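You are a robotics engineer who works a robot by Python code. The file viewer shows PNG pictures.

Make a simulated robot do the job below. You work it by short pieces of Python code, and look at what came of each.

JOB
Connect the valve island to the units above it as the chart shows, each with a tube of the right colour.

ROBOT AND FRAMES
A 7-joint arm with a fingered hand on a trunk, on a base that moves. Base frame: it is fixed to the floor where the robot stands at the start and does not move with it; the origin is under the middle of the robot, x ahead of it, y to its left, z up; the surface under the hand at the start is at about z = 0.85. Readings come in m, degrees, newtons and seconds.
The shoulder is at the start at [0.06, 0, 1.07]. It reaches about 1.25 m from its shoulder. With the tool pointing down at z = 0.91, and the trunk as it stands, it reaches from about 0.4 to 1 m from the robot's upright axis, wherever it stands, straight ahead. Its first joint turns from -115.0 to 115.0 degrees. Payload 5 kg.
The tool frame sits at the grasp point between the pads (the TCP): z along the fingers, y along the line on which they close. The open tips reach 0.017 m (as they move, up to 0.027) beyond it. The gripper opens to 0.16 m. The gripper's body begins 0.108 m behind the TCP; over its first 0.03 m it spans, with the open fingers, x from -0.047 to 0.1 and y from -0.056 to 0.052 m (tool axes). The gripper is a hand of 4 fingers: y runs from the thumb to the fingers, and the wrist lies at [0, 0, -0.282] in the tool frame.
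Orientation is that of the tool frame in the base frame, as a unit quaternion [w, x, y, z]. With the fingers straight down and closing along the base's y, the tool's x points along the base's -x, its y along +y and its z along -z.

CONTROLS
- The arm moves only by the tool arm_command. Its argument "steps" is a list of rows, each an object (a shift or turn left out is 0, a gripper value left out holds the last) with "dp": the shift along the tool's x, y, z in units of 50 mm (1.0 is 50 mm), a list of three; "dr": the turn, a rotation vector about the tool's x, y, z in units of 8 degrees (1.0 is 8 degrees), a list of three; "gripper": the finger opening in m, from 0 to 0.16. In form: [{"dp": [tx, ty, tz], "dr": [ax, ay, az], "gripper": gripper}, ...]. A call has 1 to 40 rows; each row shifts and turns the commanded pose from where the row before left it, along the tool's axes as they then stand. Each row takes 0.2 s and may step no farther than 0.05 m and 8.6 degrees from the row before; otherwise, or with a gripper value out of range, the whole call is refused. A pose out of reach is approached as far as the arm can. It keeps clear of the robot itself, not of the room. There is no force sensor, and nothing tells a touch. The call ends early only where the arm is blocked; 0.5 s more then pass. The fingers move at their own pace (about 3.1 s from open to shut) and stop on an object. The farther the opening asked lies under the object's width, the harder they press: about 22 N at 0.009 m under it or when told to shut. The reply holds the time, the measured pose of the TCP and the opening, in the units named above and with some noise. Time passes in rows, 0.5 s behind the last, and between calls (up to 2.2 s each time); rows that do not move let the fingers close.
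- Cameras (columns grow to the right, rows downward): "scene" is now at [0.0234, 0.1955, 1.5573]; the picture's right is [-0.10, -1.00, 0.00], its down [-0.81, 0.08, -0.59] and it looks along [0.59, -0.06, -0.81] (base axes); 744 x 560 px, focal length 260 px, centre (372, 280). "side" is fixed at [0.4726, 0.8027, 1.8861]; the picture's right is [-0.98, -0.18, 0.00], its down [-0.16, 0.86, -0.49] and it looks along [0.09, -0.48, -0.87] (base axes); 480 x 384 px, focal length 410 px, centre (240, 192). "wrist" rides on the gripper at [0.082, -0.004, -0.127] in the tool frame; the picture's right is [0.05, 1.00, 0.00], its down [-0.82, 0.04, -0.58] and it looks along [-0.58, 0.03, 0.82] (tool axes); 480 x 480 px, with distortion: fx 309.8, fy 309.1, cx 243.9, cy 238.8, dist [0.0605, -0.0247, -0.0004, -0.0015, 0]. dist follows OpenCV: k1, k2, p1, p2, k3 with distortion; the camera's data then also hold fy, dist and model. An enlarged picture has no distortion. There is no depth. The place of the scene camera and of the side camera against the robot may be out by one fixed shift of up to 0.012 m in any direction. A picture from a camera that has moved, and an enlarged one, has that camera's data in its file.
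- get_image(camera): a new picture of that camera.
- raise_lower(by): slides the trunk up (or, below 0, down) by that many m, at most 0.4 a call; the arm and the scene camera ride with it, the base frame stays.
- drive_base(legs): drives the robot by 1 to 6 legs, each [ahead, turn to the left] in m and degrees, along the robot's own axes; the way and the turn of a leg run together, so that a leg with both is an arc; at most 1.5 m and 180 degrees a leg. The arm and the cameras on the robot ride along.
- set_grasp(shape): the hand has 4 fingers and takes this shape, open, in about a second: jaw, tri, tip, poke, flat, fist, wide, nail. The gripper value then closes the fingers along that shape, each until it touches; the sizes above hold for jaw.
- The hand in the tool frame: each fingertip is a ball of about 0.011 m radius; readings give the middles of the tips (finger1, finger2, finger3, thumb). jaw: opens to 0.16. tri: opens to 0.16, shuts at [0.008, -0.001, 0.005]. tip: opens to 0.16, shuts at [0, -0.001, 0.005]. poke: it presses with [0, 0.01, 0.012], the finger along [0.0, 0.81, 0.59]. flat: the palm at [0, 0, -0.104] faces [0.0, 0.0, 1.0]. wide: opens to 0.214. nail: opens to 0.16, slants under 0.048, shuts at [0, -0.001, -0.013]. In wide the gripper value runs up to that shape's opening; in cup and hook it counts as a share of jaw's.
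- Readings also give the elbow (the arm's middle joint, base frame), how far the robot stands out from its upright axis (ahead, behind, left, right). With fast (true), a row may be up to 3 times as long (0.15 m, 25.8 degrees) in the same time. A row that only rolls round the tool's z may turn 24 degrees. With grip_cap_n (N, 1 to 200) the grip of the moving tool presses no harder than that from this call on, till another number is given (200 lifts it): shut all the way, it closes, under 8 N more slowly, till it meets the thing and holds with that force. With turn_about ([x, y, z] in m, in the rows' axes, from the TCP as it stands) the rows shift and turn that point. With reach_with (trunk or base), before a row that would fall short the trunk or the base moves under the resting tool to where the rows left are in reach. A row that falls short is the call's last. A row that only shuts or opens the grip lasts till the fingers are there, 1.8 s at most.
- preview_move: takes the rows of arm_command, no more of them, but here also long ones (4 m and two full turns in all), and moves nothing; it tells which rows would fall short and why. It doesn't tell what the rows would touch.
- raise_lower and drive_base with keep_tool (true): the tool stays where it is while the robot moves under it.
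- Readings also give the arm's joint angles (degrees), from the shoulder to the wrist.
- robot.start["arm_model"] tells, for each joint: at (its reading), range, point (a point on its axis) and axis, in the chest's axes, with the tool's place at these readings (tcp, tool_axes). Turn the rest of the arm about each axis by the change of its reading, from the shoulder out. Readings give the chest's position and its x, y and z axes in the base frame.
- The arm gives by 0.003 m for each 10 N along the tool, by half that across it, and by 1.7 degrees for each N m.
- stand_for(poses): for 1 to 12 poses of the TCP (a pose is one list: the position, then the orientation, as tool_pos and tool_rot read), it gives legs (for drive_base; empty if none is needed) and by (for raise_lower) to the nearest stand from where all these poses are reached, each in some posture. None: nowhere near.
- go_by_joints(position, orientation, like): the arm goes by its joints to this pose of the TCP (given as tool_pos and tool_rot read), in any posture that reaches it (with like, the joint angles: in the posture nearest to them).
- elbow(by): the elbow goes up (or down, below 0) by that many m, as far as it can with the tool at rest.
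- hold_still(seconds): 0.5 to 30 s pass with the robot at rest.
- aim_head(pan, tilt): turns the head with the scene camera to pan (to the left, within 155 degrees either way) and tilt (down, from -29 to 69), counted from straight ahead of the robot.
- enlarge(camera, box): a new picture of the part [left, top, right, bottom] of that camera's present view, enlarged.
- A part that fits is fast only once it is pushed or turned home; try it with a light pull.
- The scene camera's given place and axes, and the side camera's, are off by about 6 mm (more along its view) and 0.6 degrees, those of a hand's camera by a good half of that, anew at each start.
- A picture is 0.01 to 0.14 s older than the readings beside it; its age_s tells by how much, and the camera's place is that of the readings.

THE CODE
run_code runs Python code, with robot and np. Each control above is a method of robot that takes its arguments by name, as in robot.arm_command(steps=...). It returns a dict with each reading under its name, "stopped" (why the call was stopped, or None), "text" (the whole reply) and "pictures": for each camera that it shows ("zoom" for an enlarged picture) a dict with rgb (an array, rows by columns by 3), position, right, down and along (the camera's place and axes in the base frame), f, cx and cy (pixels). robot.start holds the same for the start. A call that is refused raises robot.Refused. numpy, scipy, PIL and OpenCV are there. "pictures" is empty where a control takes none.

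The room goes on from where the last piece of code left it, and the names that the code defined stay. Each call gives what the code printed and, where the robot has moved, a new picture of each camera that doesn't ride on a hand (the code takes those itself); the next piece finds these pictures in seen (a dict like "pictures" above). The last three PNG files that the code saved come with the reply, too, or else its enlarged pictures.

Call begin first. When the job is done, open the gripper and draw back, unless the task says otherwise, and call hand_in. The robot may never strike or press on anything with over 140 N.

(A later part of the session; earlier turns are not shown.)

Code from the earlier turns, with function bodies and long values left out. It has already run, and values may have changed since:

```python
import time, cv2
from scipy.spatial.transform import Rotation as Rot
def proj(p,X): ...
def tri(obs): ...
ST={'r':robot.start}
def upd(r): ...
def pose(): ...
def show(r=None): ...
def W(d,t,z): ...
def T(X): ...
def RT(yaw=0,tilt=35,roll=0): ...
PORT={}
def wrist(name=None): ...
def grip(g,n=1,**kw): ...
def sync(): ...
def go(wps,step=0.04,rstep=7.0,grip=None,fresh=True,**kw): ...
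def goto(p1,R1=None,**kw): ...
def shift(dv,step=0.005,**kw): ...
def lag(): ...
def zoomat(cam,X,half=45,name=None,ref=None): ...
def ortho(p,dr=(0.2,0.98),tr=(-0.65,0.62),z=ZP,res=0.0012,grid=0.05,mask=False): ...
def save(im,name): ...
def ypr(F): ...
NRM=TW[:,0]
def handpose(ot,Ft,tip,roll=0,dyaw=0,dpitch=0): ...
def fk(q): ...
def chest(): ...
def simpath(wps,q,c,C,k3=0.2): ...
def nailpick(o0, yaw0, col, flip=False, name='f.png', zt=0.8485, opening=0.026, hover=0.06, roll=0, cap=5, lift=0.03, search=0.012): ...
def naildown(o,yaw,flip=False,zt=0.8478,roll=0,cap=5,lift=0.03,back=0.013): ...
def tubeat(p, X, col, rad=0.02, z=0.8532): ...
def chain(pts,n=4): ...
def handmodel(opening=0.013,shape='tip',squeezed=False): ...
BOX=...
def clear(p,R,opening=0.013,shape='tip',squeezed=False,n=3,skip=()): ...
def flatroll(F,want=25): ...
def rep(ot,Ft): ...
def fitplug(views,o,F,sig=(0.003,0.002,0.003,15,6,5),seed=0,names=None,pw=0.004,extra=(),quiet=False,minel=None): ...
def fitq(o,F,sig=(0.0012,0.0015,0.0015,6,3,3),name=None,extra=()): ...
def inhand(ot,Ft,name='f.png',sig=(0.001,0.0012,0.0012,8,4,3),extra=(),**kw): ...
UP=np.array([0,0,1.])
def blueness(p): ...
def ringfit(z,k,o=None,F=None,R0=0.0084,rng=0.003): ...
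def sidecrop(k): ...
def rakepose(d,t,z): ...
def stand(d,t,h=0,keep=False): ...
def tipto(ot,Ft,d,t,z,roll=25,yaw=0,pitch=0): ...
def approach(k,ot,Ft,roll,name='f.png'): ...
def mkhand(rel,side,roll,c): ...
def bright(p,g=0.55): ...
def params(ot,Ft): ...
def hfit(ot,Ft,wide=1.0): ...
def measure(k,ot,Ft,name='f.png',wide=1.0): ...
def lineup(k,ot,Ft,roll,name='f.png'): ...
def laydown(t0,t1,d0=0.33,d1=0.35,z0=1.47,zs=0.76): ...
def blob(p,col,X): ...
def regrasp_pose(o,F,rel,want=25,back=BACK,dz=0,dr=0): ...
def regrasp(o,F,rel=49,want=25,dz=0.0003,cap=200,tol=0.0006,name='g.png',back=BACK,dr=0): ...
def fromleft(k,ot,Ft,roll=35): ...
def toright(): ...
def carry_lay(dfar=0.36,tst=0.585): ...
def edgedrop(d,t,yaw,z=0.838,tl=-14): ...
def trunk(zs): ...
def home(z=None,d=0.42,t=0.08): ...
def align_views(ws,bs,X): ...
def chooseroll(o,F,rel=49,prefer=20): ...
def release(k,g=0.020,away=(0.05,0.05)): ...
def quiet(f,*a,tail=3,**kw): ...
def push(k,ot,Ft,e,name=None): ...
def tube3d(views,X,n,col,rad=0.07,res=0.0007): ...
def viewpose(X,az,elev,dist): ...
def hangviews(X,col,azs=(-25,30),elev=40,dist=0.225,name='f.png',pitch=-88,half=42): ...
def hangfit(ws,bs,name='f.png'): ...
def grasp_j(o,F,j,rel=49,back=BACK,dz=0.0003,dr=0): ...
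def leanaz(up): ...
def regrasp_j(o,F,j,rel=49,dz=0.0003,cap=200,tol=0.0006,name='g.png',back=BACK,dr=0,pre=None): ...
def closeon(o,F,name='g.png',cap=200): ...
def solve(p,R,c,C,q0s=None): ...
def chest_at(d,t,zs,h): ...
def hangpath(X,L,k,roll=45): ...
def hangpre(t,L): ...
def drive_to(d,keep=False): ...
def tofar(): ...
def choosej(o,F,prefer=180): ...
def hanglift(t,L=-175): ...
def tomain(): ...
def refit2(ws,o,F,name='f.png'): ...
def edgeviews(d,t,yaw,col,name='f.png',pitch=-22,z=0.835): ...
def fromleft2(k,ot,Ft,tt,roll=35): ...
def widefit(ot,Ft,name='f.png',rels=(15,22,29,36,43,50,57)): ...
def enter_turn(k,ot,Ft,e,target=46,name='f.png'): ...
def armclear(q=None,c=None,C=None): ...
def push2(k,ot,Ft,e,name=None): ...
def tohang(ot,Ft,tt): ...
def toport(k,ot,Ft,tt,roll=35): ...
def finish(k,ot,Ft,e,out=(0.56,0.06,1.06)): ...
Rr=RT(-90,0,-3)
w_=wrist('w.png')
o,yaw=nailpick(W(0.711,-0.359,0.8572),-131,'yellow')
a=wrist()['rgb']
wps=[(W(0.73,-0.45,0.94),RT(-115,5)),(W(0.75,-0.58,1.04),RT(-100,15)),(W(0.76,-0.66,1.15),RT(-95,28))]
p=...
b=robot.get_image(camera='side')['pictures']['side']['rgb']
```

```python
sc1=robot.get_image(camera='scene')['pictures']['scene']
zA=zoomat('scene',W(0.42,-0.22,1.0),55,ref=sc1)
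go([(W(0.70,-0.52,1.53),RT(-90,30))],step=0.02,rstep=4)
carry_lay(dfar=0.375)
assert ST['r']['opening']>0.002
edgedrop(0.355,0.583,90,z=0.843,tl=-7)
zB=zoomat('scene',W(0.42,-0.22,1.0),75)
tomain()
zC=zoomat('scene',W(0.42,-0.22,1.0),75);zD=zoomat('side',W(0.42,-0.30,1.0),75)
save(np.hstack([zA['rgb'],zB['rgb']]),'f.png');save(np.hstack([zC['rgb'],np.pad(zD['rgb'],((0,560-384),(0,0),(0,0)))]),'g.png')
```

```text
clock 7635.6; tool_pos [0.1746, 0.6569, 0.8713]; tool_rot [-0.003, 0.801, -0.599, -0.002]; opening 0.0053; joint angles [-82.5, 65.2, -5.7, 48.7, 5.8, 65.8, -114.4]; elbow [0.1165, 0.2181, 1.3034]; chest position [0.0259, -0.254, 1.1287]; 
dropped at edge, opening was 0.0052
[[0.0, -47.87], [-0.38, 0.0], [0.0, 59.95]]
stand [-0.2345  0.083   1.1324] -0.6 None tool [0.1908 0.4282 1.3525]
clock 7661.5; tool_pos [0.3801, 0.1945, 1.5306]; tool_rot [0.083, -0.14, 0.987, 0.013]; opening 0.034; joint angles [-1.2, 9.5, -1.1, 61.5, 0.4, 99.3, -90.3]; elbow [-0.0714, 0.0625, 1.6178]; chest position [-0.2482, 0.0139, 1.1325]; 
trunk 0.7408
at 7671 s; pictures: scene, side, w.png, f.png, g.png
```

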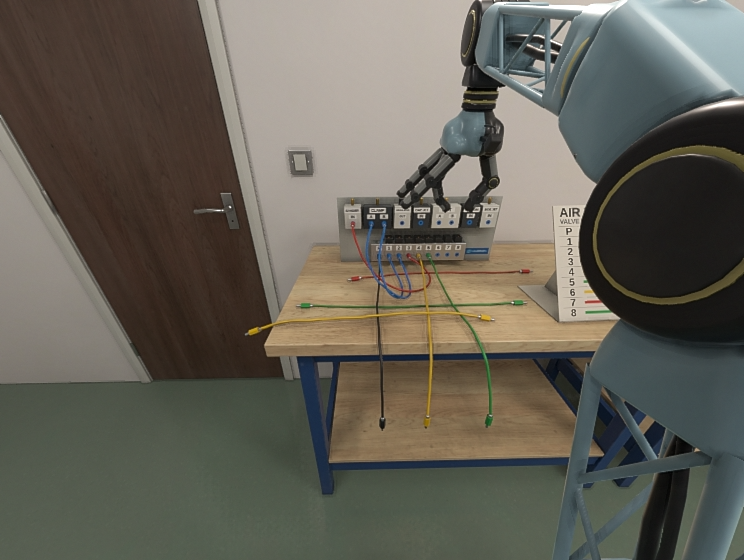

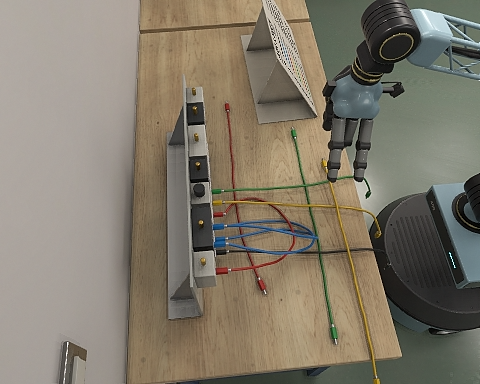

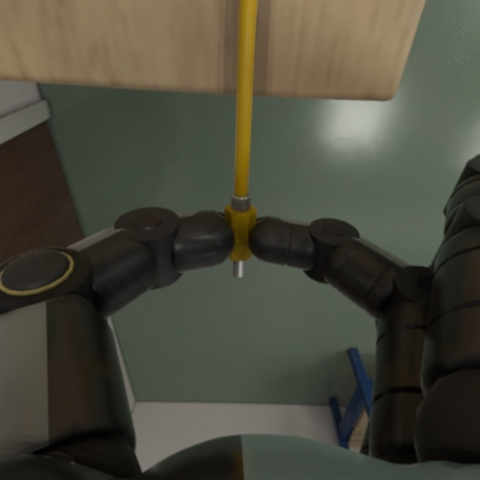

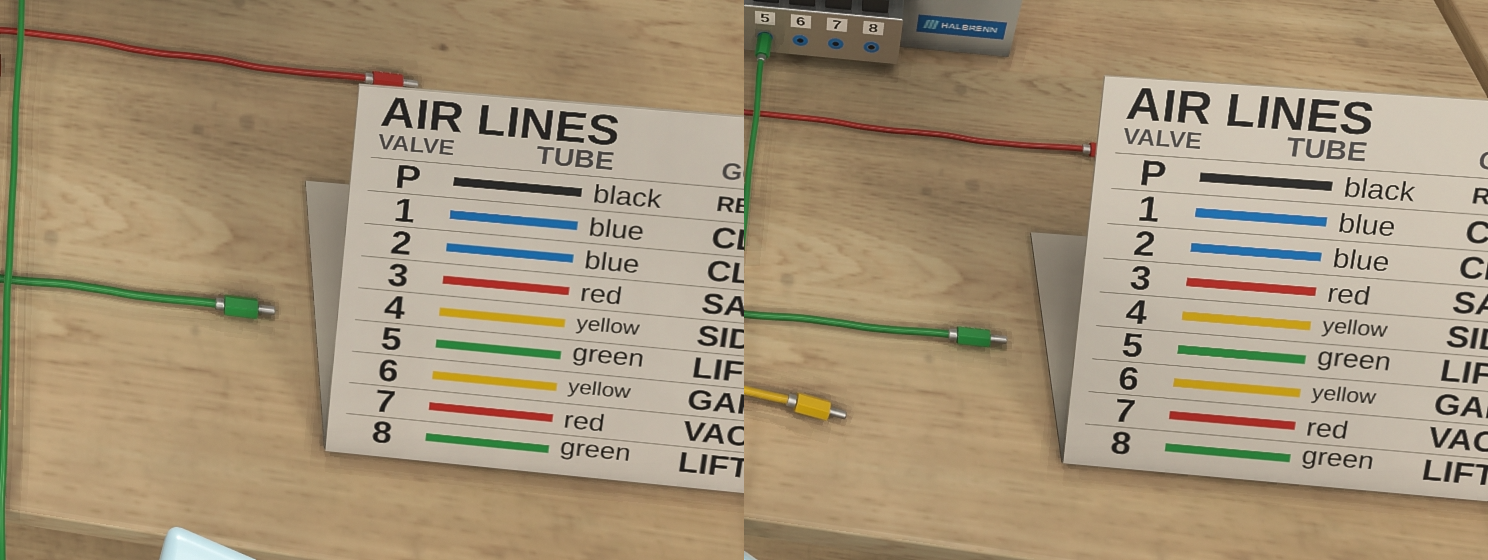

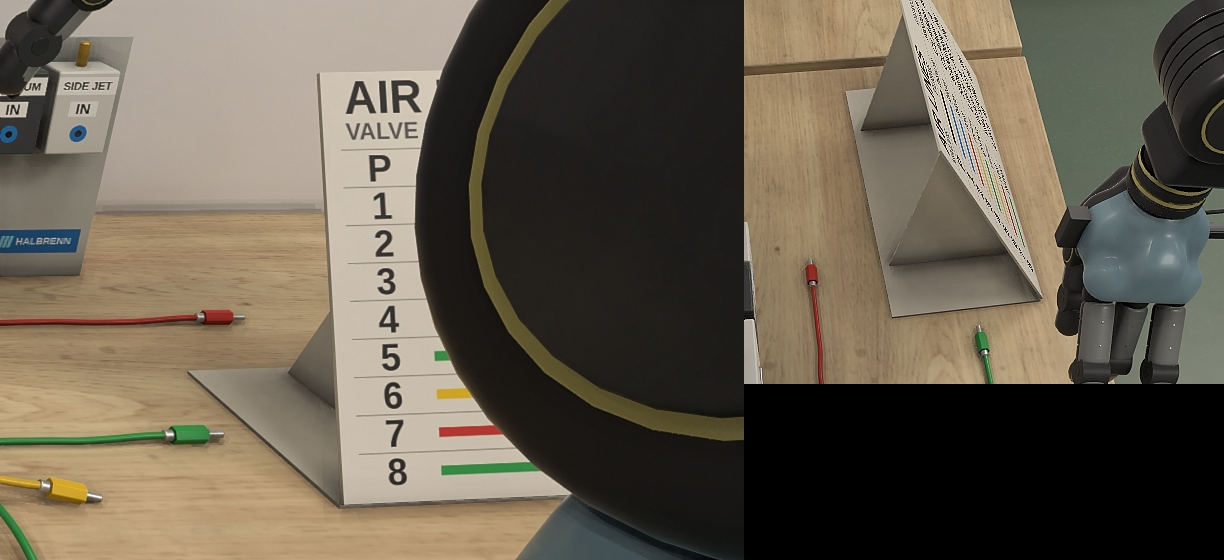

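```python
for nm,uv in (('top',[(360,85),(362,76),(318,72),(197,152)]),('bot',[(326,451),(319,463),(343,505),(297,298)]),('back',[(306,181),(287,233),(188,371),(148,316)])):
    X,e_=tri(list(zip([zA,zB,zC,zD],uv)));print(nm,T(X).round(4),np.round(e_,4))
c,C=chest();pp,RR,pts,axs=fk(ST['r']['joint angles']);P=c+pts@C.T;print(T(P).round(3))
goto(W(0.42,0.08,1.02),RT(0,35));c,C=chest();pp,RR,pts,axs=fk(ST['r']['joint angles']);P=c+pts@C.T
ims=[]
for cam,h in (('side',90),('scene',110)):
    z=zoomat(cam,P[5],h);im=z['rgb'].copy()
    for s in (0,0.25,0.5):
        x=P[5]+(P[3]-P[5])*s;u=proj(z,x);dep=(x-z['position'])@z['along'];cv2.circle(im,(int(u[0]),int(u[1])),int(0.05*z['f']/dep),(255,0,255),1)
    for x,rr in ((P[6],0.04),):
        u=proj(z,x);dep=(x-z['position'])@z['along'];cv2.circle(im,(int(u[0]),int(u[1])),int(rr*z['f']/dep),(0,255,255),1)
    ims.append(np.pad(im,((0,560-im.shape[0]),(0,0),(0,0))))
save(np.hstack(ims),'f.png')
```

```text
top [ 0.4994 -0.1932  1.1197] [0.0037 0.0035 0.0035 0.0087]
bot [ 0.3498 -0.2022  0.858 ] [0.0034 0.0023 0.0031 0.0077]
back [ 0.5407 -0.1915  0.8577] [0.0035 0.0024 0.0024 0.0073]
[[-0.176  0.082  0.641]
 [-0.176  0.082  0.741]
 [-0.151  0.082  0.889]
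 [-0.05   0.08   1.226]
 [ 0.076  0.08   1.315]
 [ 0.372  0.08   1.416]
 [ 0.384  0.08   1.347]]
at 7673 s; pictures: scene, side, f.png
```

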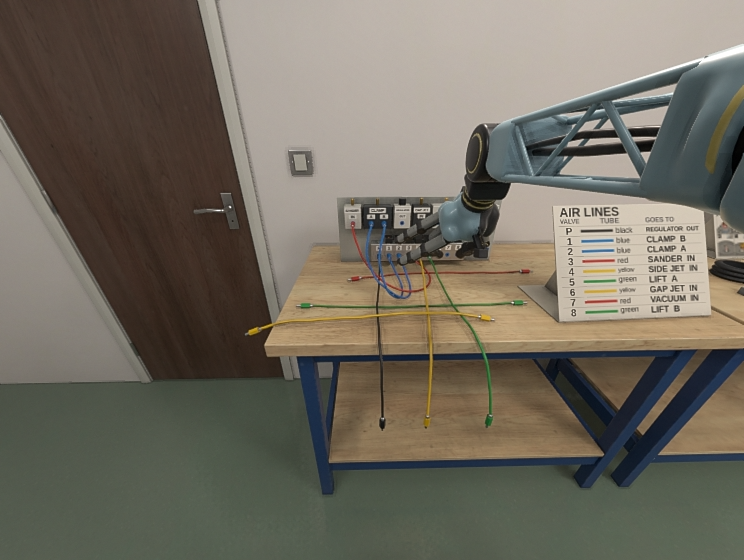

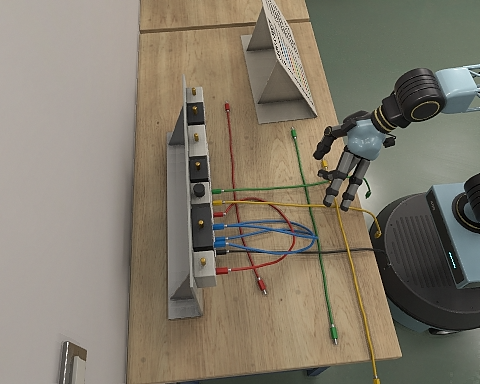

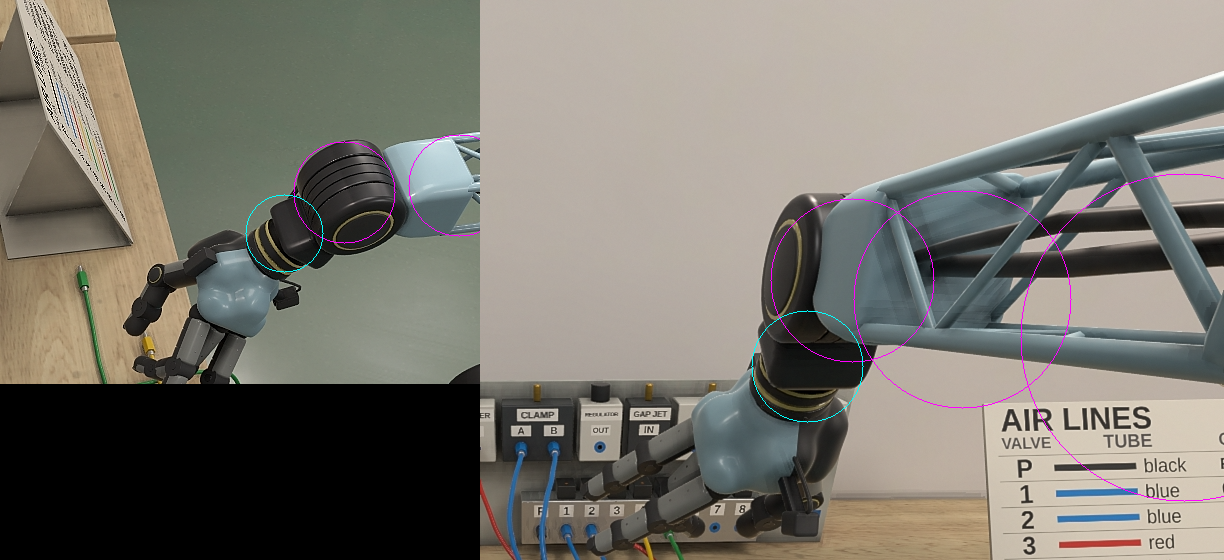

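```python
def _chartpts():
    P=[]
    for t in np.arange(-0.0,0.44,0.01):
        for s in np.linspace(0,1,31): P.append((0.35+0.15*s+0.045*t,-0.203+0.009*s-t,0.853+0.264*s))
    for t in (0.075,0.33):
        for s in np.linspace(0,1,21):
            for u in np.linspace(0,1,8):
                a=np.array((0.35+0.14*s+0.045*t,0.853+0.245*s));b=np.array((0.54-0.05*s+0.045*t,0.853+0.245*s));x=a+(b-a)*u;P.append((x[0],-0.197-t,x[1]))
    for t in np.arange(0,0.44,0.02):
        for d in np.arange(0.35,0.55,0.02): P.append((d+0.045*t+0.015,-0.195-t,0.853))
    return np.array(P)
from scipy.spatial import cKDTree
CH=cKDTree(_chartpts());BOXOLD=dict(BOX);BOX.pop('chart',None);BOX.pop('chartb',None);BOX.pop('pins',None)
PINS={'SANDER':0.334,'CLAMP':0.249,'GAP':0.100,'LIFT':0.015,'VAC':-0.0705,'SIDE':-0.135}
for n_,t_ in PINS.items(): BOX['pin'+n_]=(0.724,0.741,t_-0.006,t_+0.006,1.085,1.108)
BOX['knob']=(0.717,0.746,0.150,0.180,1.085,1.112)
def clear(p,R,opening=0.013,shape='tip',squeezed=False,n=3,skip=()):
    out=[]
    for k,S in handmodel(opening,shape,squeezed).items():
        X=T(p+S[:,:3]@R.T)
        for b,B in BOX.items():
            if (k,b) in skip or b in skip: continue
            lo=np.array(B[0::2]);hi=np.array(B[1::2]);q=np.maximum(lo-X,X-hi);d=np.linalg.norm(np.maximum(q,0),axis=1)+np.minimum(q.max(1),0)-S[:,3]
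            out.append((round(float(d.min())*1000,1),k,b))
        if 'chart' not in skip: out.append((round(float((CH.query(X)[0]-S[:,3]).min())*1000,1),k,'chart'))
    return sorted(out)[:n]
def armclear(q=None,c=None,C=None):
    if q is None: q=ST['r']['joint angles']
    if c is None: c,C=chest()
    pp,RR,pts,axs=fk(q);P=T(c+pts@C.T);u=(P[4]-P[5])/np.linalg.norm(P[4]-P[5])
    S=[(P[5]+u*s,0.052+0.04*s) for s in np.linspace(0.06,0.45,14)]+[(P[3],0.08),(P[5],0.058),(P[6],0.045)]
    X=np.array([x for x,_ in S]);r_=np.array([x for _,x in S]);d=CH.query(X)[0]-r_;out=[(round(1000*d.min()),'chart',int(d.argmin()))]
    for b in ('table','units'):
        B=BOX[b];lo=np.array(B[0::2]);hi=np.array(B[1::2]);out.append((round(1000*(np.linalg.norm(np.maximum(np.maximum(lo-X,X-hi),0),axis=1)-r_).min()),b))
    return sorted(out)[:2]
def tab(k,rels,rolls,back=19,depth=0.0155):
    print(k,'back',back,'depth',depth)
    for rel in rels:
        o2,F2=mkhand(rel,-1.5,27,(-back,0,0));row=[]
        for roll in rolls:
            p,R=handpose(o2,F2,PORT[k]+NRM*depth,roll,0,0)
            sk=(('thumb','island'),('finger','island'),('thumb','units'),('finger','units'),'chart')
            a=clear(p,R,squeezed=True,n=1,skip=sk)[0];b=clear(p,R,0.02,n=1,skip=sk)[0];w=[x for x in clear(p,R,n=200) if x[2]=='chart'][0]
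            row.append('%d:%5.1f/%5.1f/%4.0f'%(roll,a[0],b[0],w[0]))
        print(' rel',rel,' | '.join(row))
tab('7',(40,47,52),(28,32,36,40))
tab('8',(20,30,47,52,57),(20,24,28,32,36,43));tab('8',(47,52),(15,20,24,28,32),back=22);tab('8',(40,47,52),(15,20,24,28,32),depth=0.007)
for k_ in ('LIFTB','VAC','SIDE'): tab(k_,(25,32,40,47),(-40,-35,-30,44,48,52))
```

```text
7 back 19 depth 0.0155
 rel 40 28: -5.7/  5.5/  21 | 32: -4.1/  0.8/  10 | 36: -0.4/ -1.6/   1 | 40:  3.5/ -1.7/  -6
 rel 47 28: -2.9/  7.5/  31 | 32: -0.7/  3.9/  20 | 36:  2.7/  2.5/  10 | 40:  6.3/  2.5/   1
 rel 52 28: -0.6/  9.7/  40 | 32:  1.7/  6.7/  29 | 36:  4.9/  5.6/  20 | 40:  8.4/  5.6/  12
8 back 19 depth 0.0155
 rel 20 20:-10.9/ -4.4/  51 | 24:-11.4/ -4.4/  42 | 28:-11.4/ -4.4/  35 | 32:-11.4/ -5.2/  32 | 36: -9.0/ -8.9/  32 | 43: -4.4/-12.8/  34
 rel 30 20: -9.0/  4.1/  17 | 24: -9.0/  6.3/   5 | 28: -9.0/  2.2/  -5 | 32: -8.8/ -1.0/  -9 | 36: -4.9/ -6.2/  -8 | 43:  2.5/ -7.6/   2
 rel 47 20: -3.2/ 14.1/  19 | 24: -3.2/ 12.7/   6 | 28: -3.0/  7.6/  -5 | 32: -0.9/  3.9/ -15 | 36:  2.5/  2.4/ -24 | 43:  8.2/  2.4/ -32
 rel 52 20: -1.1/ 17.0/  26 | 24: -1.1/ 14.3/  14 | 28: -0.7/  9.7/   4 | 32:  1.6/  6.6/  -6 | 36:  4.8/  5.5/ -15 | 43:  9.1/  5.5/ -28
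 rel 57 20:  1.1/ 19.8/  33 | 24:  1.1/ 16.3/  23 | 28:  1.8/ 12.2/  13 | 32:  4.0/  9.5/   4 | 36:  7.0/  8.6/  -4 | 43:  8.4/  8.6/ -16
8 back 22 depth 0.0155
 rel 47 15: -6.4/ 14.0/  35 | 20: -0.2/ 16.7/  19 | 24: -0.2/ 14.5/   6 | 28: -0.1/  9.8/  -5 | 32:  1.6/  6.7/ -16
 rel 52 15: -3.9/ 17.1/  40 | 20:  1.9/ 19.7/  26 | 24:  1.9/ 16.4/  14 | 28:  2.2/ 12.1/   4 | 32:  4.0/  9.4/  -7
8 back 19 depth 0.007
 rel 40 15: -5.2/ 15.1/  28 | 20: -0.8/ 17.5/  10 | 24:  2.7/ 16.1/  -3 | 28:  2.7/ 11.4/ -15 | 32:  3.4/  8.2/ -26
 rel 47 15: -1.9/ 19.4/  35 | 20:  2.7/ 21.7/  19 | 24:  5.3/ 18.4/   6 | 28:  5.4/ 14.4/  -6 | 32:  6.5/ 11.9/ -17
 rel 52 15:  0.6/ 22.5/  41 | 20:  5.1/ 24.7/  26 | 24:  7.4/ 20.5/  15 | 28:  7.6/ 16.9/   4 | 32:  9.0/ 14.7/  -6
LIFTB back 19 depth 0.0155
 rel 25 -40: -4.9/ -1.1/ 228 | -35: -6.1/  0.2/ 221 | -30: -9.3/ -4.2/ 214 | 44: -5.5/ 25.8/  47 | 48: -1.6/ 25.3/  37 | 52:  1.9/ 21.5/  27
 rel 32 -40: -0.5/  2.9/ 216 | -35: -2.8/  5.6/ 211 | -30: -8.5/  0.6/ 205 | 44: -3.3/ 28.7/  21 | 48:  0.4/ 28.9/   9 | 52:  3.8/ 28.0/  -2
 rel 40 -40:  3.1/  7.7/ 204 | -35: -1.8/  9.9/ 200 | -30: -4.1/  6.0/ 194 | 44: -1.0/ 30.7/   1 | 48:  2.6/ 32.6/ -14 | 52:  5.7/ 31.8/ -29
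 rel 47 -40:  6.0/ 12.1/ 193 | -35:  1.0/ 14.6/ 190 | -30: -2.2/  8.0/ 185 | 44:  0.8/ 32.5/   1 | 48:  4.2/ 32.7/ -11 | 52:  7.3/ 31.8/ -22
VAC back 19 depth 0.0155
 rel 25 -40: -5.0/ -1.2/ 167 | -35: -6.2/  0.1/ 160 | -30: -9.4/ -4.3/ 153 | 44: -5.4/ 15.4/  46 | 48: -1.5/ 21.9/  35 | 52:  2.0/ 29.2/  25
 rel 32 -40: -0.6/  2.9/ 156 | -35: -2.9/  5.4/ 150 | -30: -8.6/  0.5/ 144 | 44: -3.2/ 19.6/  18 | 48:  0.5/ 25.8/   7 | 52:  3.9/ 32.9/  -4
 rel 40 -40:  3.2/  7.7/ 144 | -35: -1.9/  9.8/ 139 | -30: -4.2/  5.9/ 135 | 44: -0.9/ 24.2/  -7 | 48:  2.7/ 30.2/ -18 | 52:  5.8/ 36.9/ -30
 rel 47 -40:  5.8/ 12.0/ 133 | -35:  0.9/ 14.5/ 131 | -30: -2.3/  7.9/ 126 | 44:  0.9/ 28.2/ -24 | 48:  4.3/ 33.8/ -33 | 52:  7.3/ 40.2/ -40
SIDE back 19 depth 0.0155
 rel 25 -40: -4.9/ -1.1/ 107 | -35: -6.1/  0.2/ 100 | -30: -9.4/ -4.2/  94 | 44: -5.4/ 13.0/  44 | 48: -1.6/ 16.0/  33 | 52:  1.9/ 19.6/  23
 rel 32 -40: -0.6/  2.9/  96 | -35: -2.9/  5.5/  91 | -30: -8.5/  0.6/  85 | 44: -3.2/ 16.9/  17 | 48:  0.5/ 19.7/   6 | 52:  3.8/ 23.3/  -6
 rel 40 -40:  3.2/  7.8/  85 | -35: -1.8/  9.9/  81 | -30: -4.1/  5.9/  77 | 44: -0.9/ 21.4/  -7 | 48:  2.7/ 23.9/ -19 | 52:  5.8/ 27.6/ -31
 rel 47 -40:  5.9/ 12.1/  77 | -35:  1.0/ 14.6/  75 | -30: -2.3/  8.0/  69 | 44:  0.9/ 25.4/ -24 | 48:  4.3/ 27.7/ -33 | 52:  7.3/ 31.2/ -42
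at 7673 s; pictures: none, as the robot has not moved
```

```python
def heading():
    c,C=chest();x=T(C[:,0]);return np.degrees(np.arctan2(x[1],x[0]))
def turn_to(h,keep=True):
    r=upd(robot.drive_base(legs=[[0,float(h-heading())]],keep_tool=keep));sync();print('heading',heading().round(1),r['stopped'])
def tohang(ot,Ft,tt,h=-8):
    p,R=ST['cmd'];go([(p+W(0,0,0.05),R)],fresh=False,step=0.015)
    go([tipto(ot,Ft,0.39,0.55,1.0,15,72,-8),tipto(ot,Ft,0.44,0.40,1.12,15,42,0),tipto(ot,Ft,0.47,0.30,1.16,15,22,0)],step=0.025,rstep=5)
    upd(robot.elbow(by=0.05));sync();drive_to(-0.50,True);turn_to(h)
    go([tipto(ot,Ft,0.43,tt+0.03,1.22,8,0,15)],step=0.02,rstep=4);upd(robot.elbow(by=0.05));sync()
    upd(robot.raise_lower(by=0.2));sync()
    go([tipto(ot,Ft,0.33,tt,1.42,5,0,18)],step=0.008,rstep=4);upd(robot.hold_still(seconds=2))
    upd(robot.raise_lower(by=-0.2));sync();show()
def toport(k,ot,Ft,tt,roll=35):
    t=T(PORT[k])[1]
    go([tipto(ot,Ft,0.44,tt,1.15,5,0,10)],step=0.015);upd(robot.elbow(by=0.05));sync();print(armclear())
    w1=[tipto(ot,Ft,0.54,t,1.10,10,0,3)];go(w1,step=0.015);upd(robot.elbow(by=0.05));sync();drive_to(-0.30,True);upd(robot.elbow(by=0.05));sync()
    wps=[tipto(ot,Ft,0.60,t,1.04,20,0,0),tipto(ot,Ft,0.635,t-0.005,0.96,roll-5,0),tipto(ot,Ft,0.66,t-0.004,0.915,roll,0)]
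    S=simpath(wps,ST['r']['joint angles'],*chest(),k3=0)
    print([(int(q[0]),int(q[5]),int(q[6]),m,float(e)) for q,m,e in S],min(clear(p,R,squeezed=True,n=1) for p,R in wps),[armclear(q)[0] for q,_,_ in S])
    assert min(armclear(q)[0][0] for q,_,_ in S)>12
    for w_ in wps:
        go([w_],step=0.02,rstep=5);a=armclear();assert a[0][0]>8,a
    show();wrist('w.png');print(armclear())
    ot,Ft=widefit(ot,Ft);ST['anchor']=params(ot,Ft);return ot,Ft
go([(W(0.40,0.30,1.12),RT(25,10)),(W(0.38,0.52,1.0),RT(70,10))])
o,F=edgeviews(0.357,0.583,90,'yellow');want,dr=chooseroll(o,F);assert ST['score']>0.33
ot,Ft=regrasp(o,F,want=want,dr=dr)
k='6';tohang(ot,Ft,-0.05)
```

```text
blob [0.3597 0.5842 0.8339] [0.0002 0.0002]
fit [0.3592 0.5929 0.8295] [ 91.5 -23.2 -26.4] score 0.373
refit [0.3584 0.5927 0.8289] [ 91.8 -21.7 -25.7] [0.0008 0.0008] 0.51
roll choice (-20, 0, 4, (21.5, 'thumb', 'table'))
[(21.8, 'thumb', 'table'), (27.3, 'finger', 'table'), (28.4, 'idleR', 'table')]
  centre err axial -0.6 side 0.1 up -1.6 [ 91.7 -21.1 -24.5] lag [-0.8  0.5 -0.2] fit 0.67
  centre err axial -0.4 side -0.2 up 0.4 [ 91.6 -21.1 -24.7] lag [-1.5  1.3  0.6] fit 0.68
closed 0.0113
in hand t=7685 op 0.0113: rel 48.6 side -1.8 roll -32 pinch at [-18.7  -0.   -0.6] tip [-21.9  -0.7  29.2]
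base [-0.504  0.086  0.739] None
heading -8.0 None
clock 7716.2; tool_pos [0.2979, 0.0354, 1.2103]; tool_rot [0.538, -0.122, 0.825, 0.123]; opening 0.0113; joint angles [27.8, 0.7, 18.7, 84.6, 36.9, 35.1, -126.2]; elbow [-0.399, -0.0524, 1.2392]; chest position [-0.5081, -0.0598, 0.7412];
at 7716 s; pictures: scene, side, f.png, g.png
```

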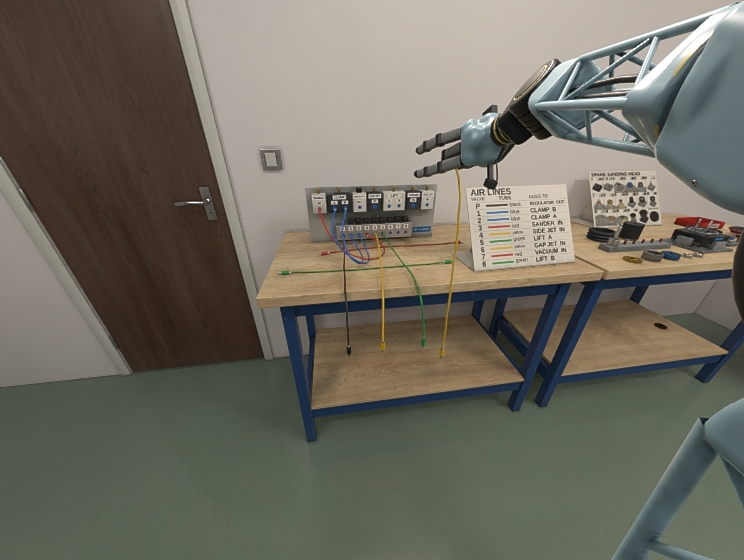

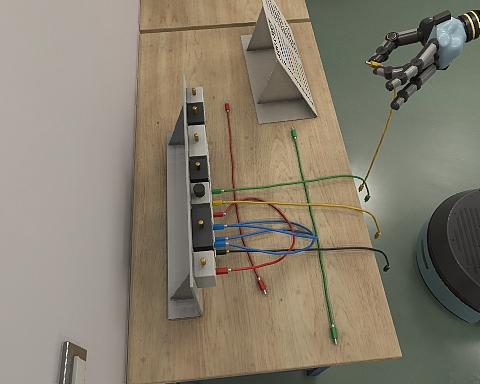

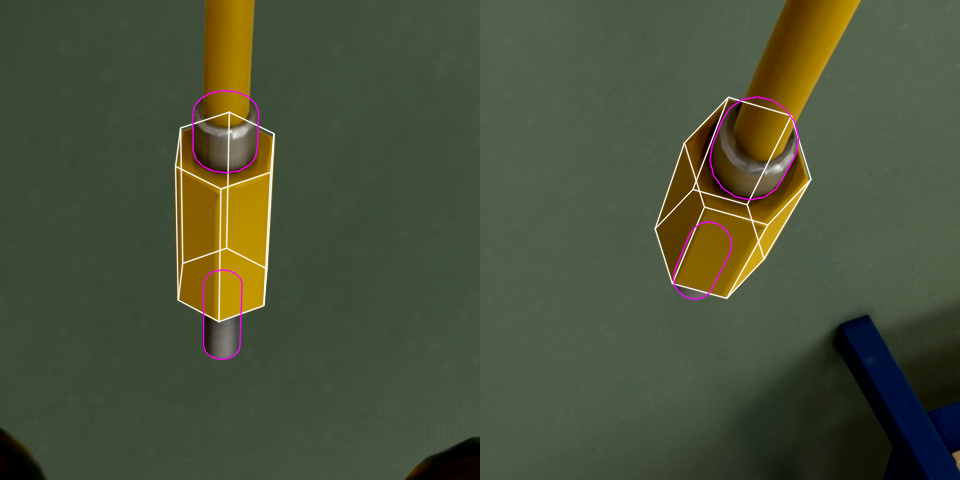

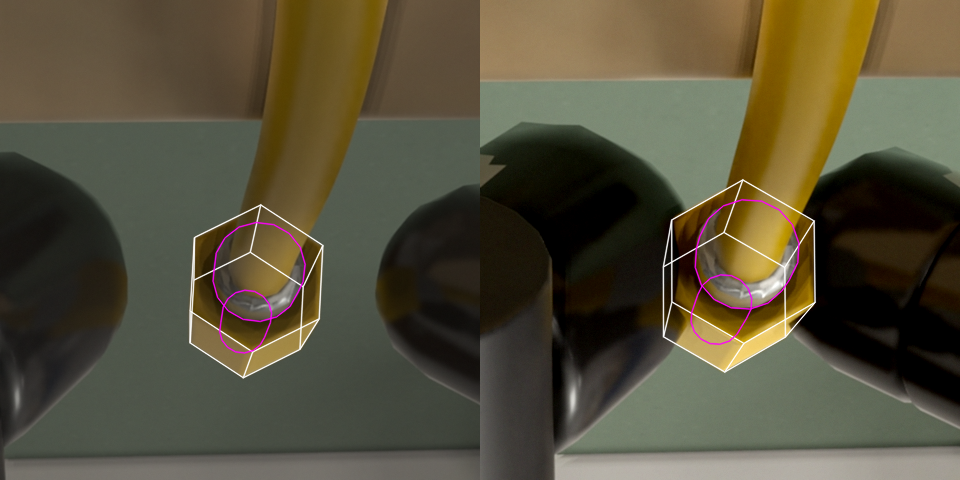

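```python
ot,Ft=toport(k,ot,Ft,-0.06)
rel=params(ot,Ft)[0];roll=36 if rel>44 else 40
p,R=handpose(ot,Ft,PORT[k]+NRM*0.007,roll,0,-1.5);S=simpath([(p,R)],ST['r']['joint angles'],*chest(),k3=0);print(armclear(S[0][0]),S)
assert armclear(S[0][0])[0][0]>12
ot,Ft,e=lineup(k,ot,Ft,roll);show();print(armclear())
```

```text
[(286, 'chart', 16), (367, 'table')]
base [-0.304  0.056  0.74 ] None
[(13, 39, -105, 39, 0.0), (19, 33, -117, 33, 0.0), (21, 31, -123, 31, 0.0)] [(41.3, 'thumb', 'table')] [(154, 'chart', 16), (95, 'chart', 15), (68, 'chart', 15)]
clock 7733.8; tool_pos [0.5913, 0.1945, 0.9167]; tool_rot [0.353, -0.014, 0.874, 0.334]; opening 0.0114; joint angles [22.7, 23.3, 25.0, 89.0, 50.8, 30.8, -123.0]; elbow [-0.0182, -0.0598, 1.1806]; chest position [-0.3076, -0.0317, 0.7399]; 
[(58, 'chart', 15), (134, 'table')]
[(np.float64(0.64), 43), (np.float64(0.6), 50), (np.float64(0.6), 36), (np.float64(0.5), 57), (np.float64(0.39), 29), (np.float64(0.38), 22), (np.float64(0.31), 15)]
in hand t=7734 op 0.0114: rel 43.1 side -1.9 roll -33 pinch at [-18.8  -0.   -0.6] tip [-24.2  -0.8  27. ]
[(36, 'chart', 15), (117, 'table')] [(array([  17.,   33.,   21.,   75.,   44.,   41., -112.]), 36, np.float64(0.0))]
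clear [(4.9, 'idleF', 'coils'), (6.5, 'thumb', 'island')] [(-0.3, 'idleF', 'units')]
 tip [-8.5 -0.9 -0. ] yp [-0.3 -0.9] ring [ 1.3 -0.8] 40 0.6 lag [ 1.4  0.6 -1.2] fit 0.68 rel 42.4 side -1.9 up -0.6
 tip [-4.1 -1.  -0. ] yp [-0.6 -0.8] ring [0.1 0.8] 36 0.61 lag [ 0.8 -1.5  0.3] fit 0.69 rel 42.3 side -2.0 up -0.6
 tip [-2.8  0.1 -0.3] yp [-0.7 -0.8] ring [1.1 1. ] 38 0.59 lag [ 2.1 -0.1  0.2] fit 0.69 rel 42.2 side -2.1 up -0.6
clock 7739.8; tool_pos [0.6339, 0.213, 0.8979]; tool_rot [0.291, -0.009, 0.883, 0.369]; opening 0.0114; joint angles [18.6, 31.5, 21.6, 77.0, 44.7, 40.4, -113.2]; elbow [0.0448, -0.059, 1.147]; chest position [-0.3075, -0.0317, 0.7399]; 
[(25, 'chart', 15), (122, 'table')]
at 7740 s; pictures: scene, side, w.png, f.png
```

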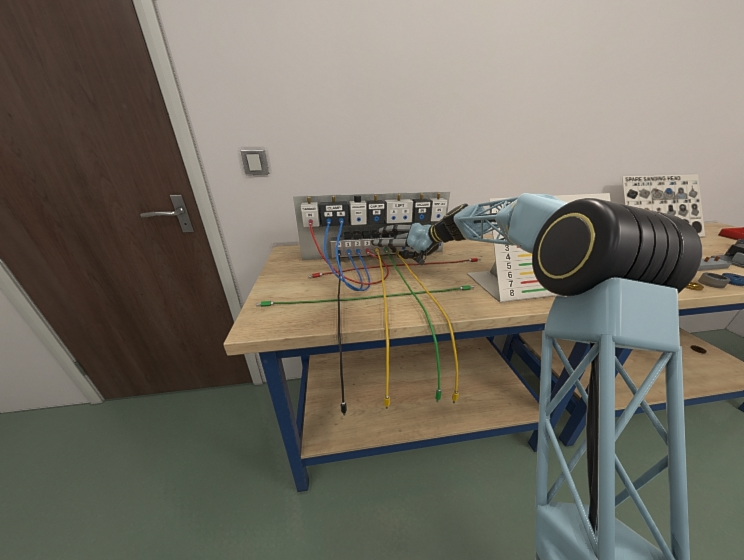

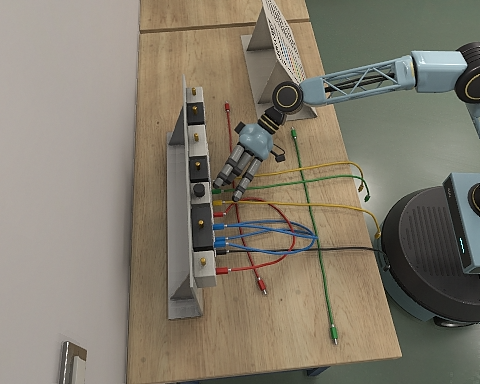

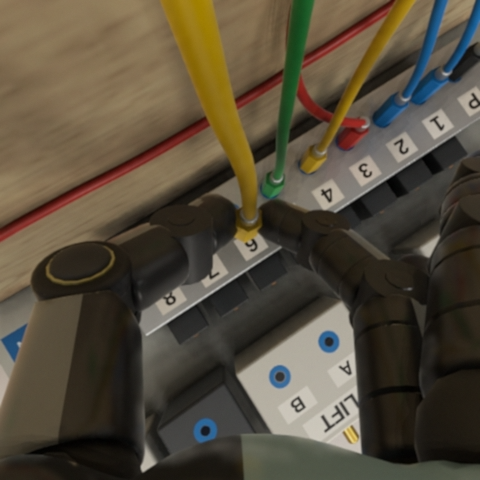

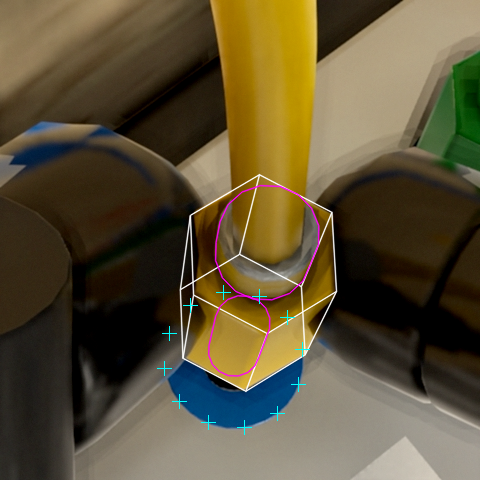

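```python
def release(k,g=0.020,away=(0.03,0.02)):
    dl=lag()[0][0]-ST['l0'];d0=T(pose()[0])[0]
    shift(W(dl/1000-0.0018,0,0),step=0.002);dl=lag()[0][0]-ST['l0']
    if dl<1.0: shift(W(max(-0.0025,(dl-1.6)/1000),0,0),step=0.002)
    print('pull lag',(lag()[0][0]-ST['l0']).round(1),'came back',((d0-T(pose()[0])[0])*1000).round(1))
    shift(W(0.003,0,0));grip(g,1)
    p,R=ST['cmd'];up=np.cross(NRM,R[:,1]);up/=np.linalg.norm(up)
    shift(-NRM*0.012+up*0.010,step=0.006);print(armclear());shift(-NRM*away[0]+UP*away[1],step=0.015)
def finish(k,ot,Ft,e,out=(0.56,0.06,1.06),target=46):
    ot,Ft,e,ok=enter_turn(k,ot,Ft,e,target);print(armclear())
    if ok: ot,Ft,ok=push2(k,ot,Ft,e,'f.png')
    if ok:
        release(k);print(armclear());go([(W(*out),RT(0,35,10))],step=0.025);z=zoomat('side',PORT[k]-NRM*0.02,32,'s.png');wrist('w.png')
    return ot,Ft,ok
ot,Ft,ok=finish(k,ot,Ft,e)
```

```text
tip [3.7 0.1 0.3] yp [-0.9 -0.4] ring [0.4 0.1] 32 0.56 lag [ 1.7 -0.7 -0.4] fit 0.69 rel 41.7 side -1.9 up -0.6
 tip [ 5.5 -0.   0.4] yp [-1.3 -0.2] ring [ 0.5 -1. ] 31 0.55 lag [-0.3 -0.5 -1.6] fit 0.70 rel 41.3 side -2.1 up -0.6
 tip [ 6.6 -0.1  0.5] yp [-1.7 -0.1] ring [-0.3  0.3] 27 0.57 lag [ 0.9 -1.1 -0.2] fit 0.71 rel 44.8 side -2.5 up -0.6
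 tip [ 6.6 -0.2  0.5] yp [-1.5  0.5] ring [-0.5  0.8] 26 0.57 lag [ 0.9 -1.5 -0. ] fit 0.69 rel 45.7 side -2.0 up -0.6
[(38, 'chart', 15), (112, 'table')]
 tip [10.3  0.1  0.3] yp [-1.1 -0.9] ring [0.2 0.8] 23 0.57 lag [ 1.7 -0.4  0.4] fit 0.71 rel 46.9 side -2.3 up -0.5
 tip [ 9.6 -0.   0.4] yp [-1. -1.] ring [0.6 0.8] 23 0.57 lag [-1.1  0.2  0.9] fit 0.71 rel 47.1 side -2.2 up -0.5
 tip [11.5  0.2  0.4] yp [-0.7 -1.2] ring [0.1 0.5] 10 0.56 lag [-1.   0.   1.1] fit 0.72 rel 47.3 side -2.2 up -0.5
 tip [14.2  0.1  0.2] yp [-0.9  0.2] ring [0.5 0.7] 21 0.56 lag [-0.4  0.6  0.6] fit 0.71 rel 46.1 side -1.7 up -0.5
 tip [14.5 -0.2  1.4] yp [-0.5  0.1] ring [0. 0.] 0 0 lag [-2.1 -0.1  1.1] fit 0.71 rel 46.5 side -1.4 up -0.5
 tip [14.9 -0.2  1.4] yp [-0.5  0.3] ring [0. 0.] 0 0 lag [-3.7  0.1  0.9] fit 0.71 rel 46.4 side -1.3 up -0.4
 tip [14.9 -0.1  1.4] yp [-0.4  0.4] ring [0. 0.] 0 0 lag [-5.6  0.2  0.8] fit 0.71 rel 46.3 side -1.2 up -0.4
seated
pull lag 1.7 came back 0.9
[(31, 'chart', 15), (118, 'table')]
[(34, 'chart', 15), (137, 'table')]
at 7761 s; pictures: scene, side, f.png, s.png, w.png
```

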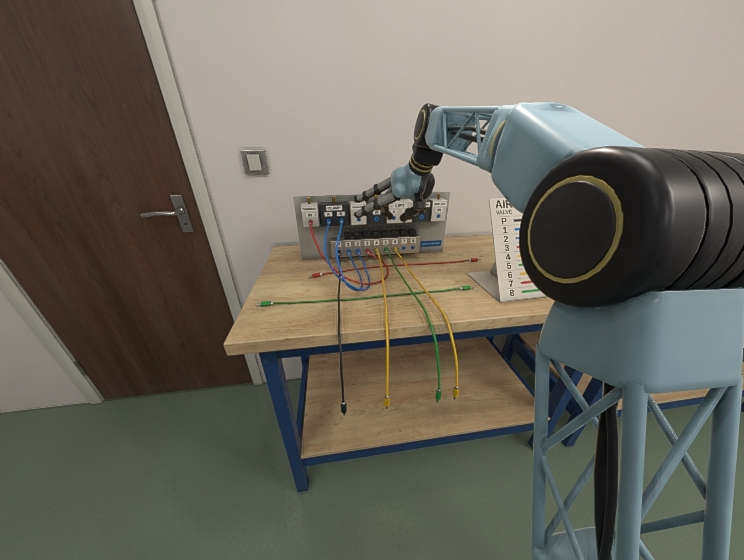

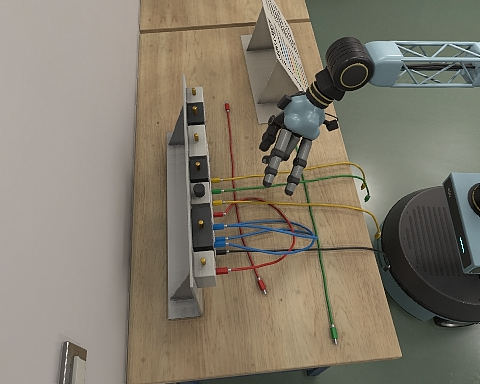

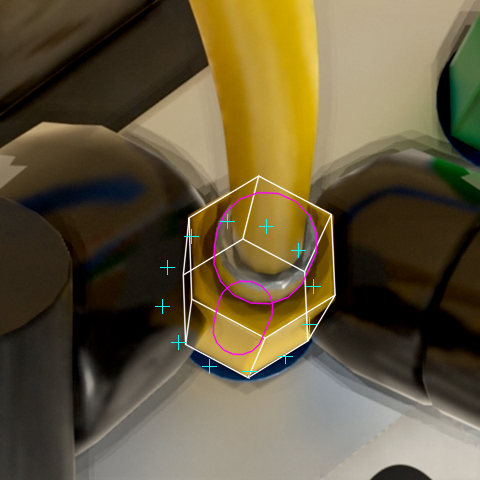

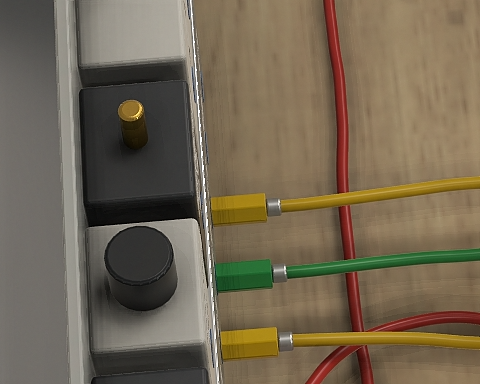

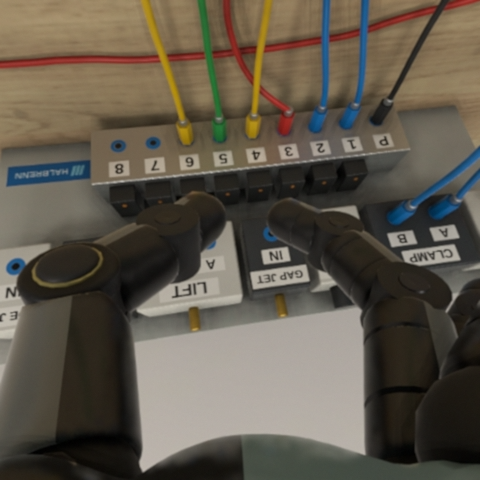

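```python
goto(W(0.42,0.05,1.12),RT(0,15));upd(robot.elbow(by=0.05));sync();turn_to(0,False)
toright()
goto(W(0.50,-0.08,1.2),RT(-80,0));goto(W(0.44,-0.085,0.95),RT(-88,0));show();print(armclear())
w_=wrist('w.png');save(ortho(w_,(0.30,0.60),(-0.26,0.04),res=0.0006),'f.png')
X,h=tubeat(w_,W(0.44,-0.095,0.853),'green')
for t_ in (-0.085,-0.10,-0.11,-0.137): print(t_,clear(W(0.44,t_,0.8478),RT(-90,0,2),0.026,'nail',n=2,skip=('table','under')))
```

```text
heading 0.1 None
trunk 1.1622
[[0.0, -50.45], [0.4, 0.0], [0.0, 38.42]]
stand [-0.0526 -0.2519  1.1625] -11.7 None tool [ 0.6089 -0.3254  1.3628]
clock 7789.2; tool_pos [0.4482, 0.0428, 0.9497]; tool_rot [0.001, 0.583, 0.813, 0.003]; opening 0.0264; joint angles [-24.6, 20.4, 10.8, 131.5, -8.0, 28.3, 27.5]; elbow [0.2638, -0.14, 1.6141]; chest position [0.0196, -0.257, 1.1626]; 
[(87, 'chart', 16), (233, 'units')]
tube [ 0.4384 -0.095 ] heading 91.3 spread [11.4  1.6]
-0.085 [(39.8, 'block', 'chart'), (64.9, 'palm', 'chart')]
-0.1 [(25.0, 'block', 'chart'), (49.9, 'palm', 'chart')]
-0.11 [(15.3, 'block', 'chart'), (39.9, 'palm', 'chart')]
-0.137 [(-6.0, 'block', 'chart'), (12.9, 'palm', 'chart')]
at 7789 s; pictures: scene, side, w.png, f.png
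```

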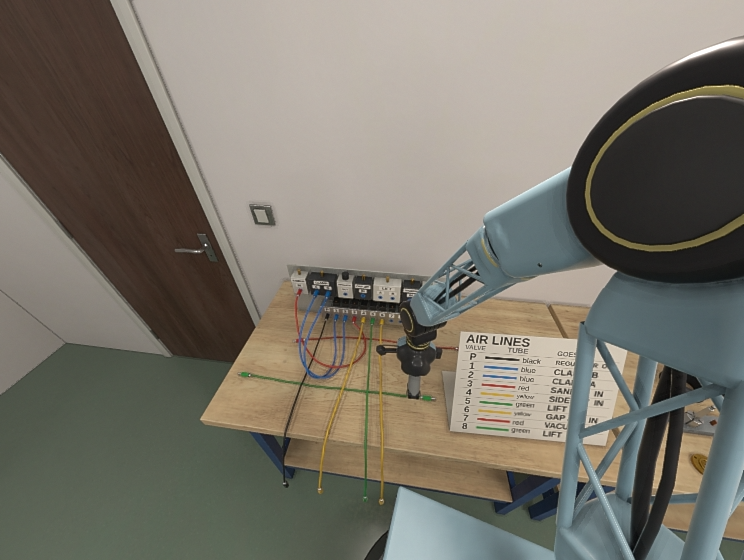

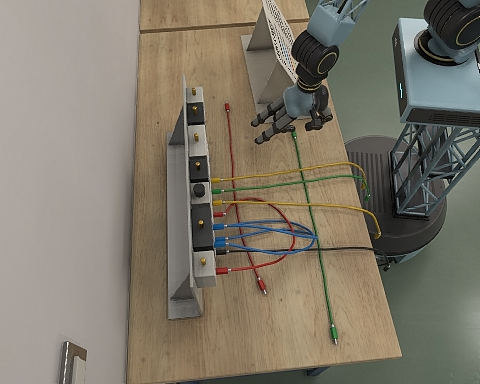

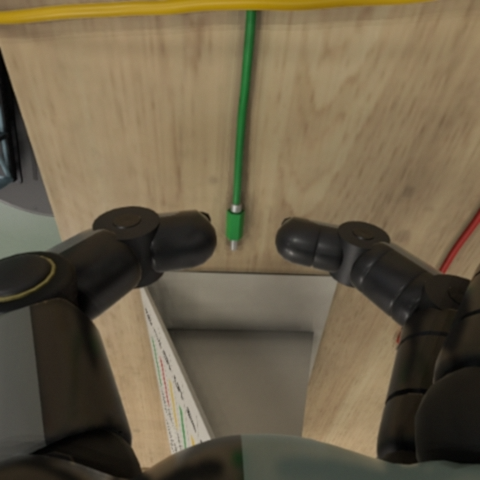

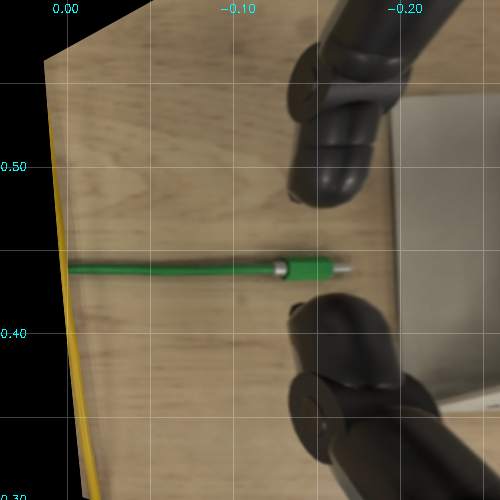

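```python
def dense(wps,start=None,step=0.025):
    p,R=start or pose();out=[]
    for p1,R1 in wps:
        rv=Rot.from_matrix(R.T@R1).as_rotvec();n=max(1,int(np.linalg.norm(p1-p)/step),int(np.linalg.norm(rv)/0.12))
        out+=[(p+(p1-p)*s,R@Rot.from_rotvec(rv*s).as_matrix()) for s in np.arange(1,n+1)/n];p,R=p1,R1
    return out
def check(wps,shape='tip',op=0.013,squeezed=False,skip=(),k3=0):
    D=dense(wps);S=simpath(D,ST['r']['joint angles'],*chest(),k3=k3);Q=np.array([s[0] for s in S])
    a=min(clear(p,R,op,shape,squeezed,n=1,skip=skip)[0]+(tuple(T(p).round(2).tolist()),) for p,R in D);b=min(armclear(s[0])[0] for s in S)
    print('check hand',a,'arm',b,'J1',Q[:,0].min(),Q[:,0].max(),'J6',Q[:,5].min(),Q[:,5].max(),'J7',Q[:,6].min(),Q[:,6].max(),'err',max(s[2] for s in S));return min(a[0],b[0])
wps=[(W(0.47,-0.09,0.90),RT(-88,0,2)),(W(0.56,-0.11,0.93),RT(-80,0,2)),(W(0.60,-0.20,0.97),RT(-85,0,2)),(W(0.625,-0.25,0.98),RT(-88,0,2)),(W(0.64,-0.38,0.96),RT(-88,0,2)),(W(0.60,-0.38,0.90),RT(-90,0,2)),(W(0.597,-0.38,0.853),RT(-90,0,2))]
m=check([(W(0.438,-0.095,0.8478),RT(-89,0,2))]+wps,'nail',0.015,skip=('table','under'))
if m>5:
    naildown(X,h-180,roll=2,back=0,lift=0.02);a=wrist()['rgb']
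    go(wps,step=0.015,rstep=4);b=wrist()['rgb'];grip(0.026,2,grip_cap_n=200);shift(W(0,0,0.08),step=0.015)
    save(np.hstack([a,b,wrist()['rgb']]),'w.png')
```

```text
check hand (-16.2, 'idleR', 'units', (0.6, -0.2, 0.97)) arm (25, 'chart', 15) J1 -30.0 7.0 J6 13.0 39.0 J7 -5.0 33.0 err 0.0
at 7789 s; pictures: none, as the robot has not moved
```

```python
wps=[(W(0.47,-0.09,0.89),RT(-88,0,2)),(W(0.55,-0.12,0.90),RT(-85,0,2)),(W(0.595,-0.19,0.90),RT(-90,0,2)),(W(0.615,-0.24,0.90),RT(-95,0,2)),(W(0.65,-0.29,0.905),RT(-95,0,2)),(W(0.65,-0.38,0.90),RT(-90,0,2)),(W(0.60,-0.39,0.885),RT(-90,0,2)),(W(0.597,-0.39,0.853),RT(-90,0,2))]
m=check([(W(0.438,-0.095,0.8478),RT(-89,0,2))]+wps[:-1],'nail',0.015,skip=('table','under'));print(clear(*wps[-1],0.026,'nail',skip=('table','under')))
if m>5:
    naildown(X,h-180,roll=2,back=0,lift=0.02);a=wrist()['rgb']
    go(wps,step=0.015,rstep=4);b=wrist()['rgb'];grip(0.026,2,grip_cap_n=200);shift(W(0,0,0.08),step=0.015)
    save(np.hstack([a,b,wrist()['rgb']]),'w.png')
```

```text
check hand (11.6, 'idleR', 'plate', (0.6, -0.21, 0.9)) arm (32, 'chart', 16) J1 -30.0 9.0 J6 13.0 34.0 J7 -2.0 33.0 err 0.0
[(1.9, 'thumb', 'chart'), (20.3, 'wrist', 'chart'), (37.1, 'finger', 'chart')]
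nail pick: lag [-1.   0.2  2.1] opening 0.0 0.0
at 7807 s; pictures: scene, side, w.png
```

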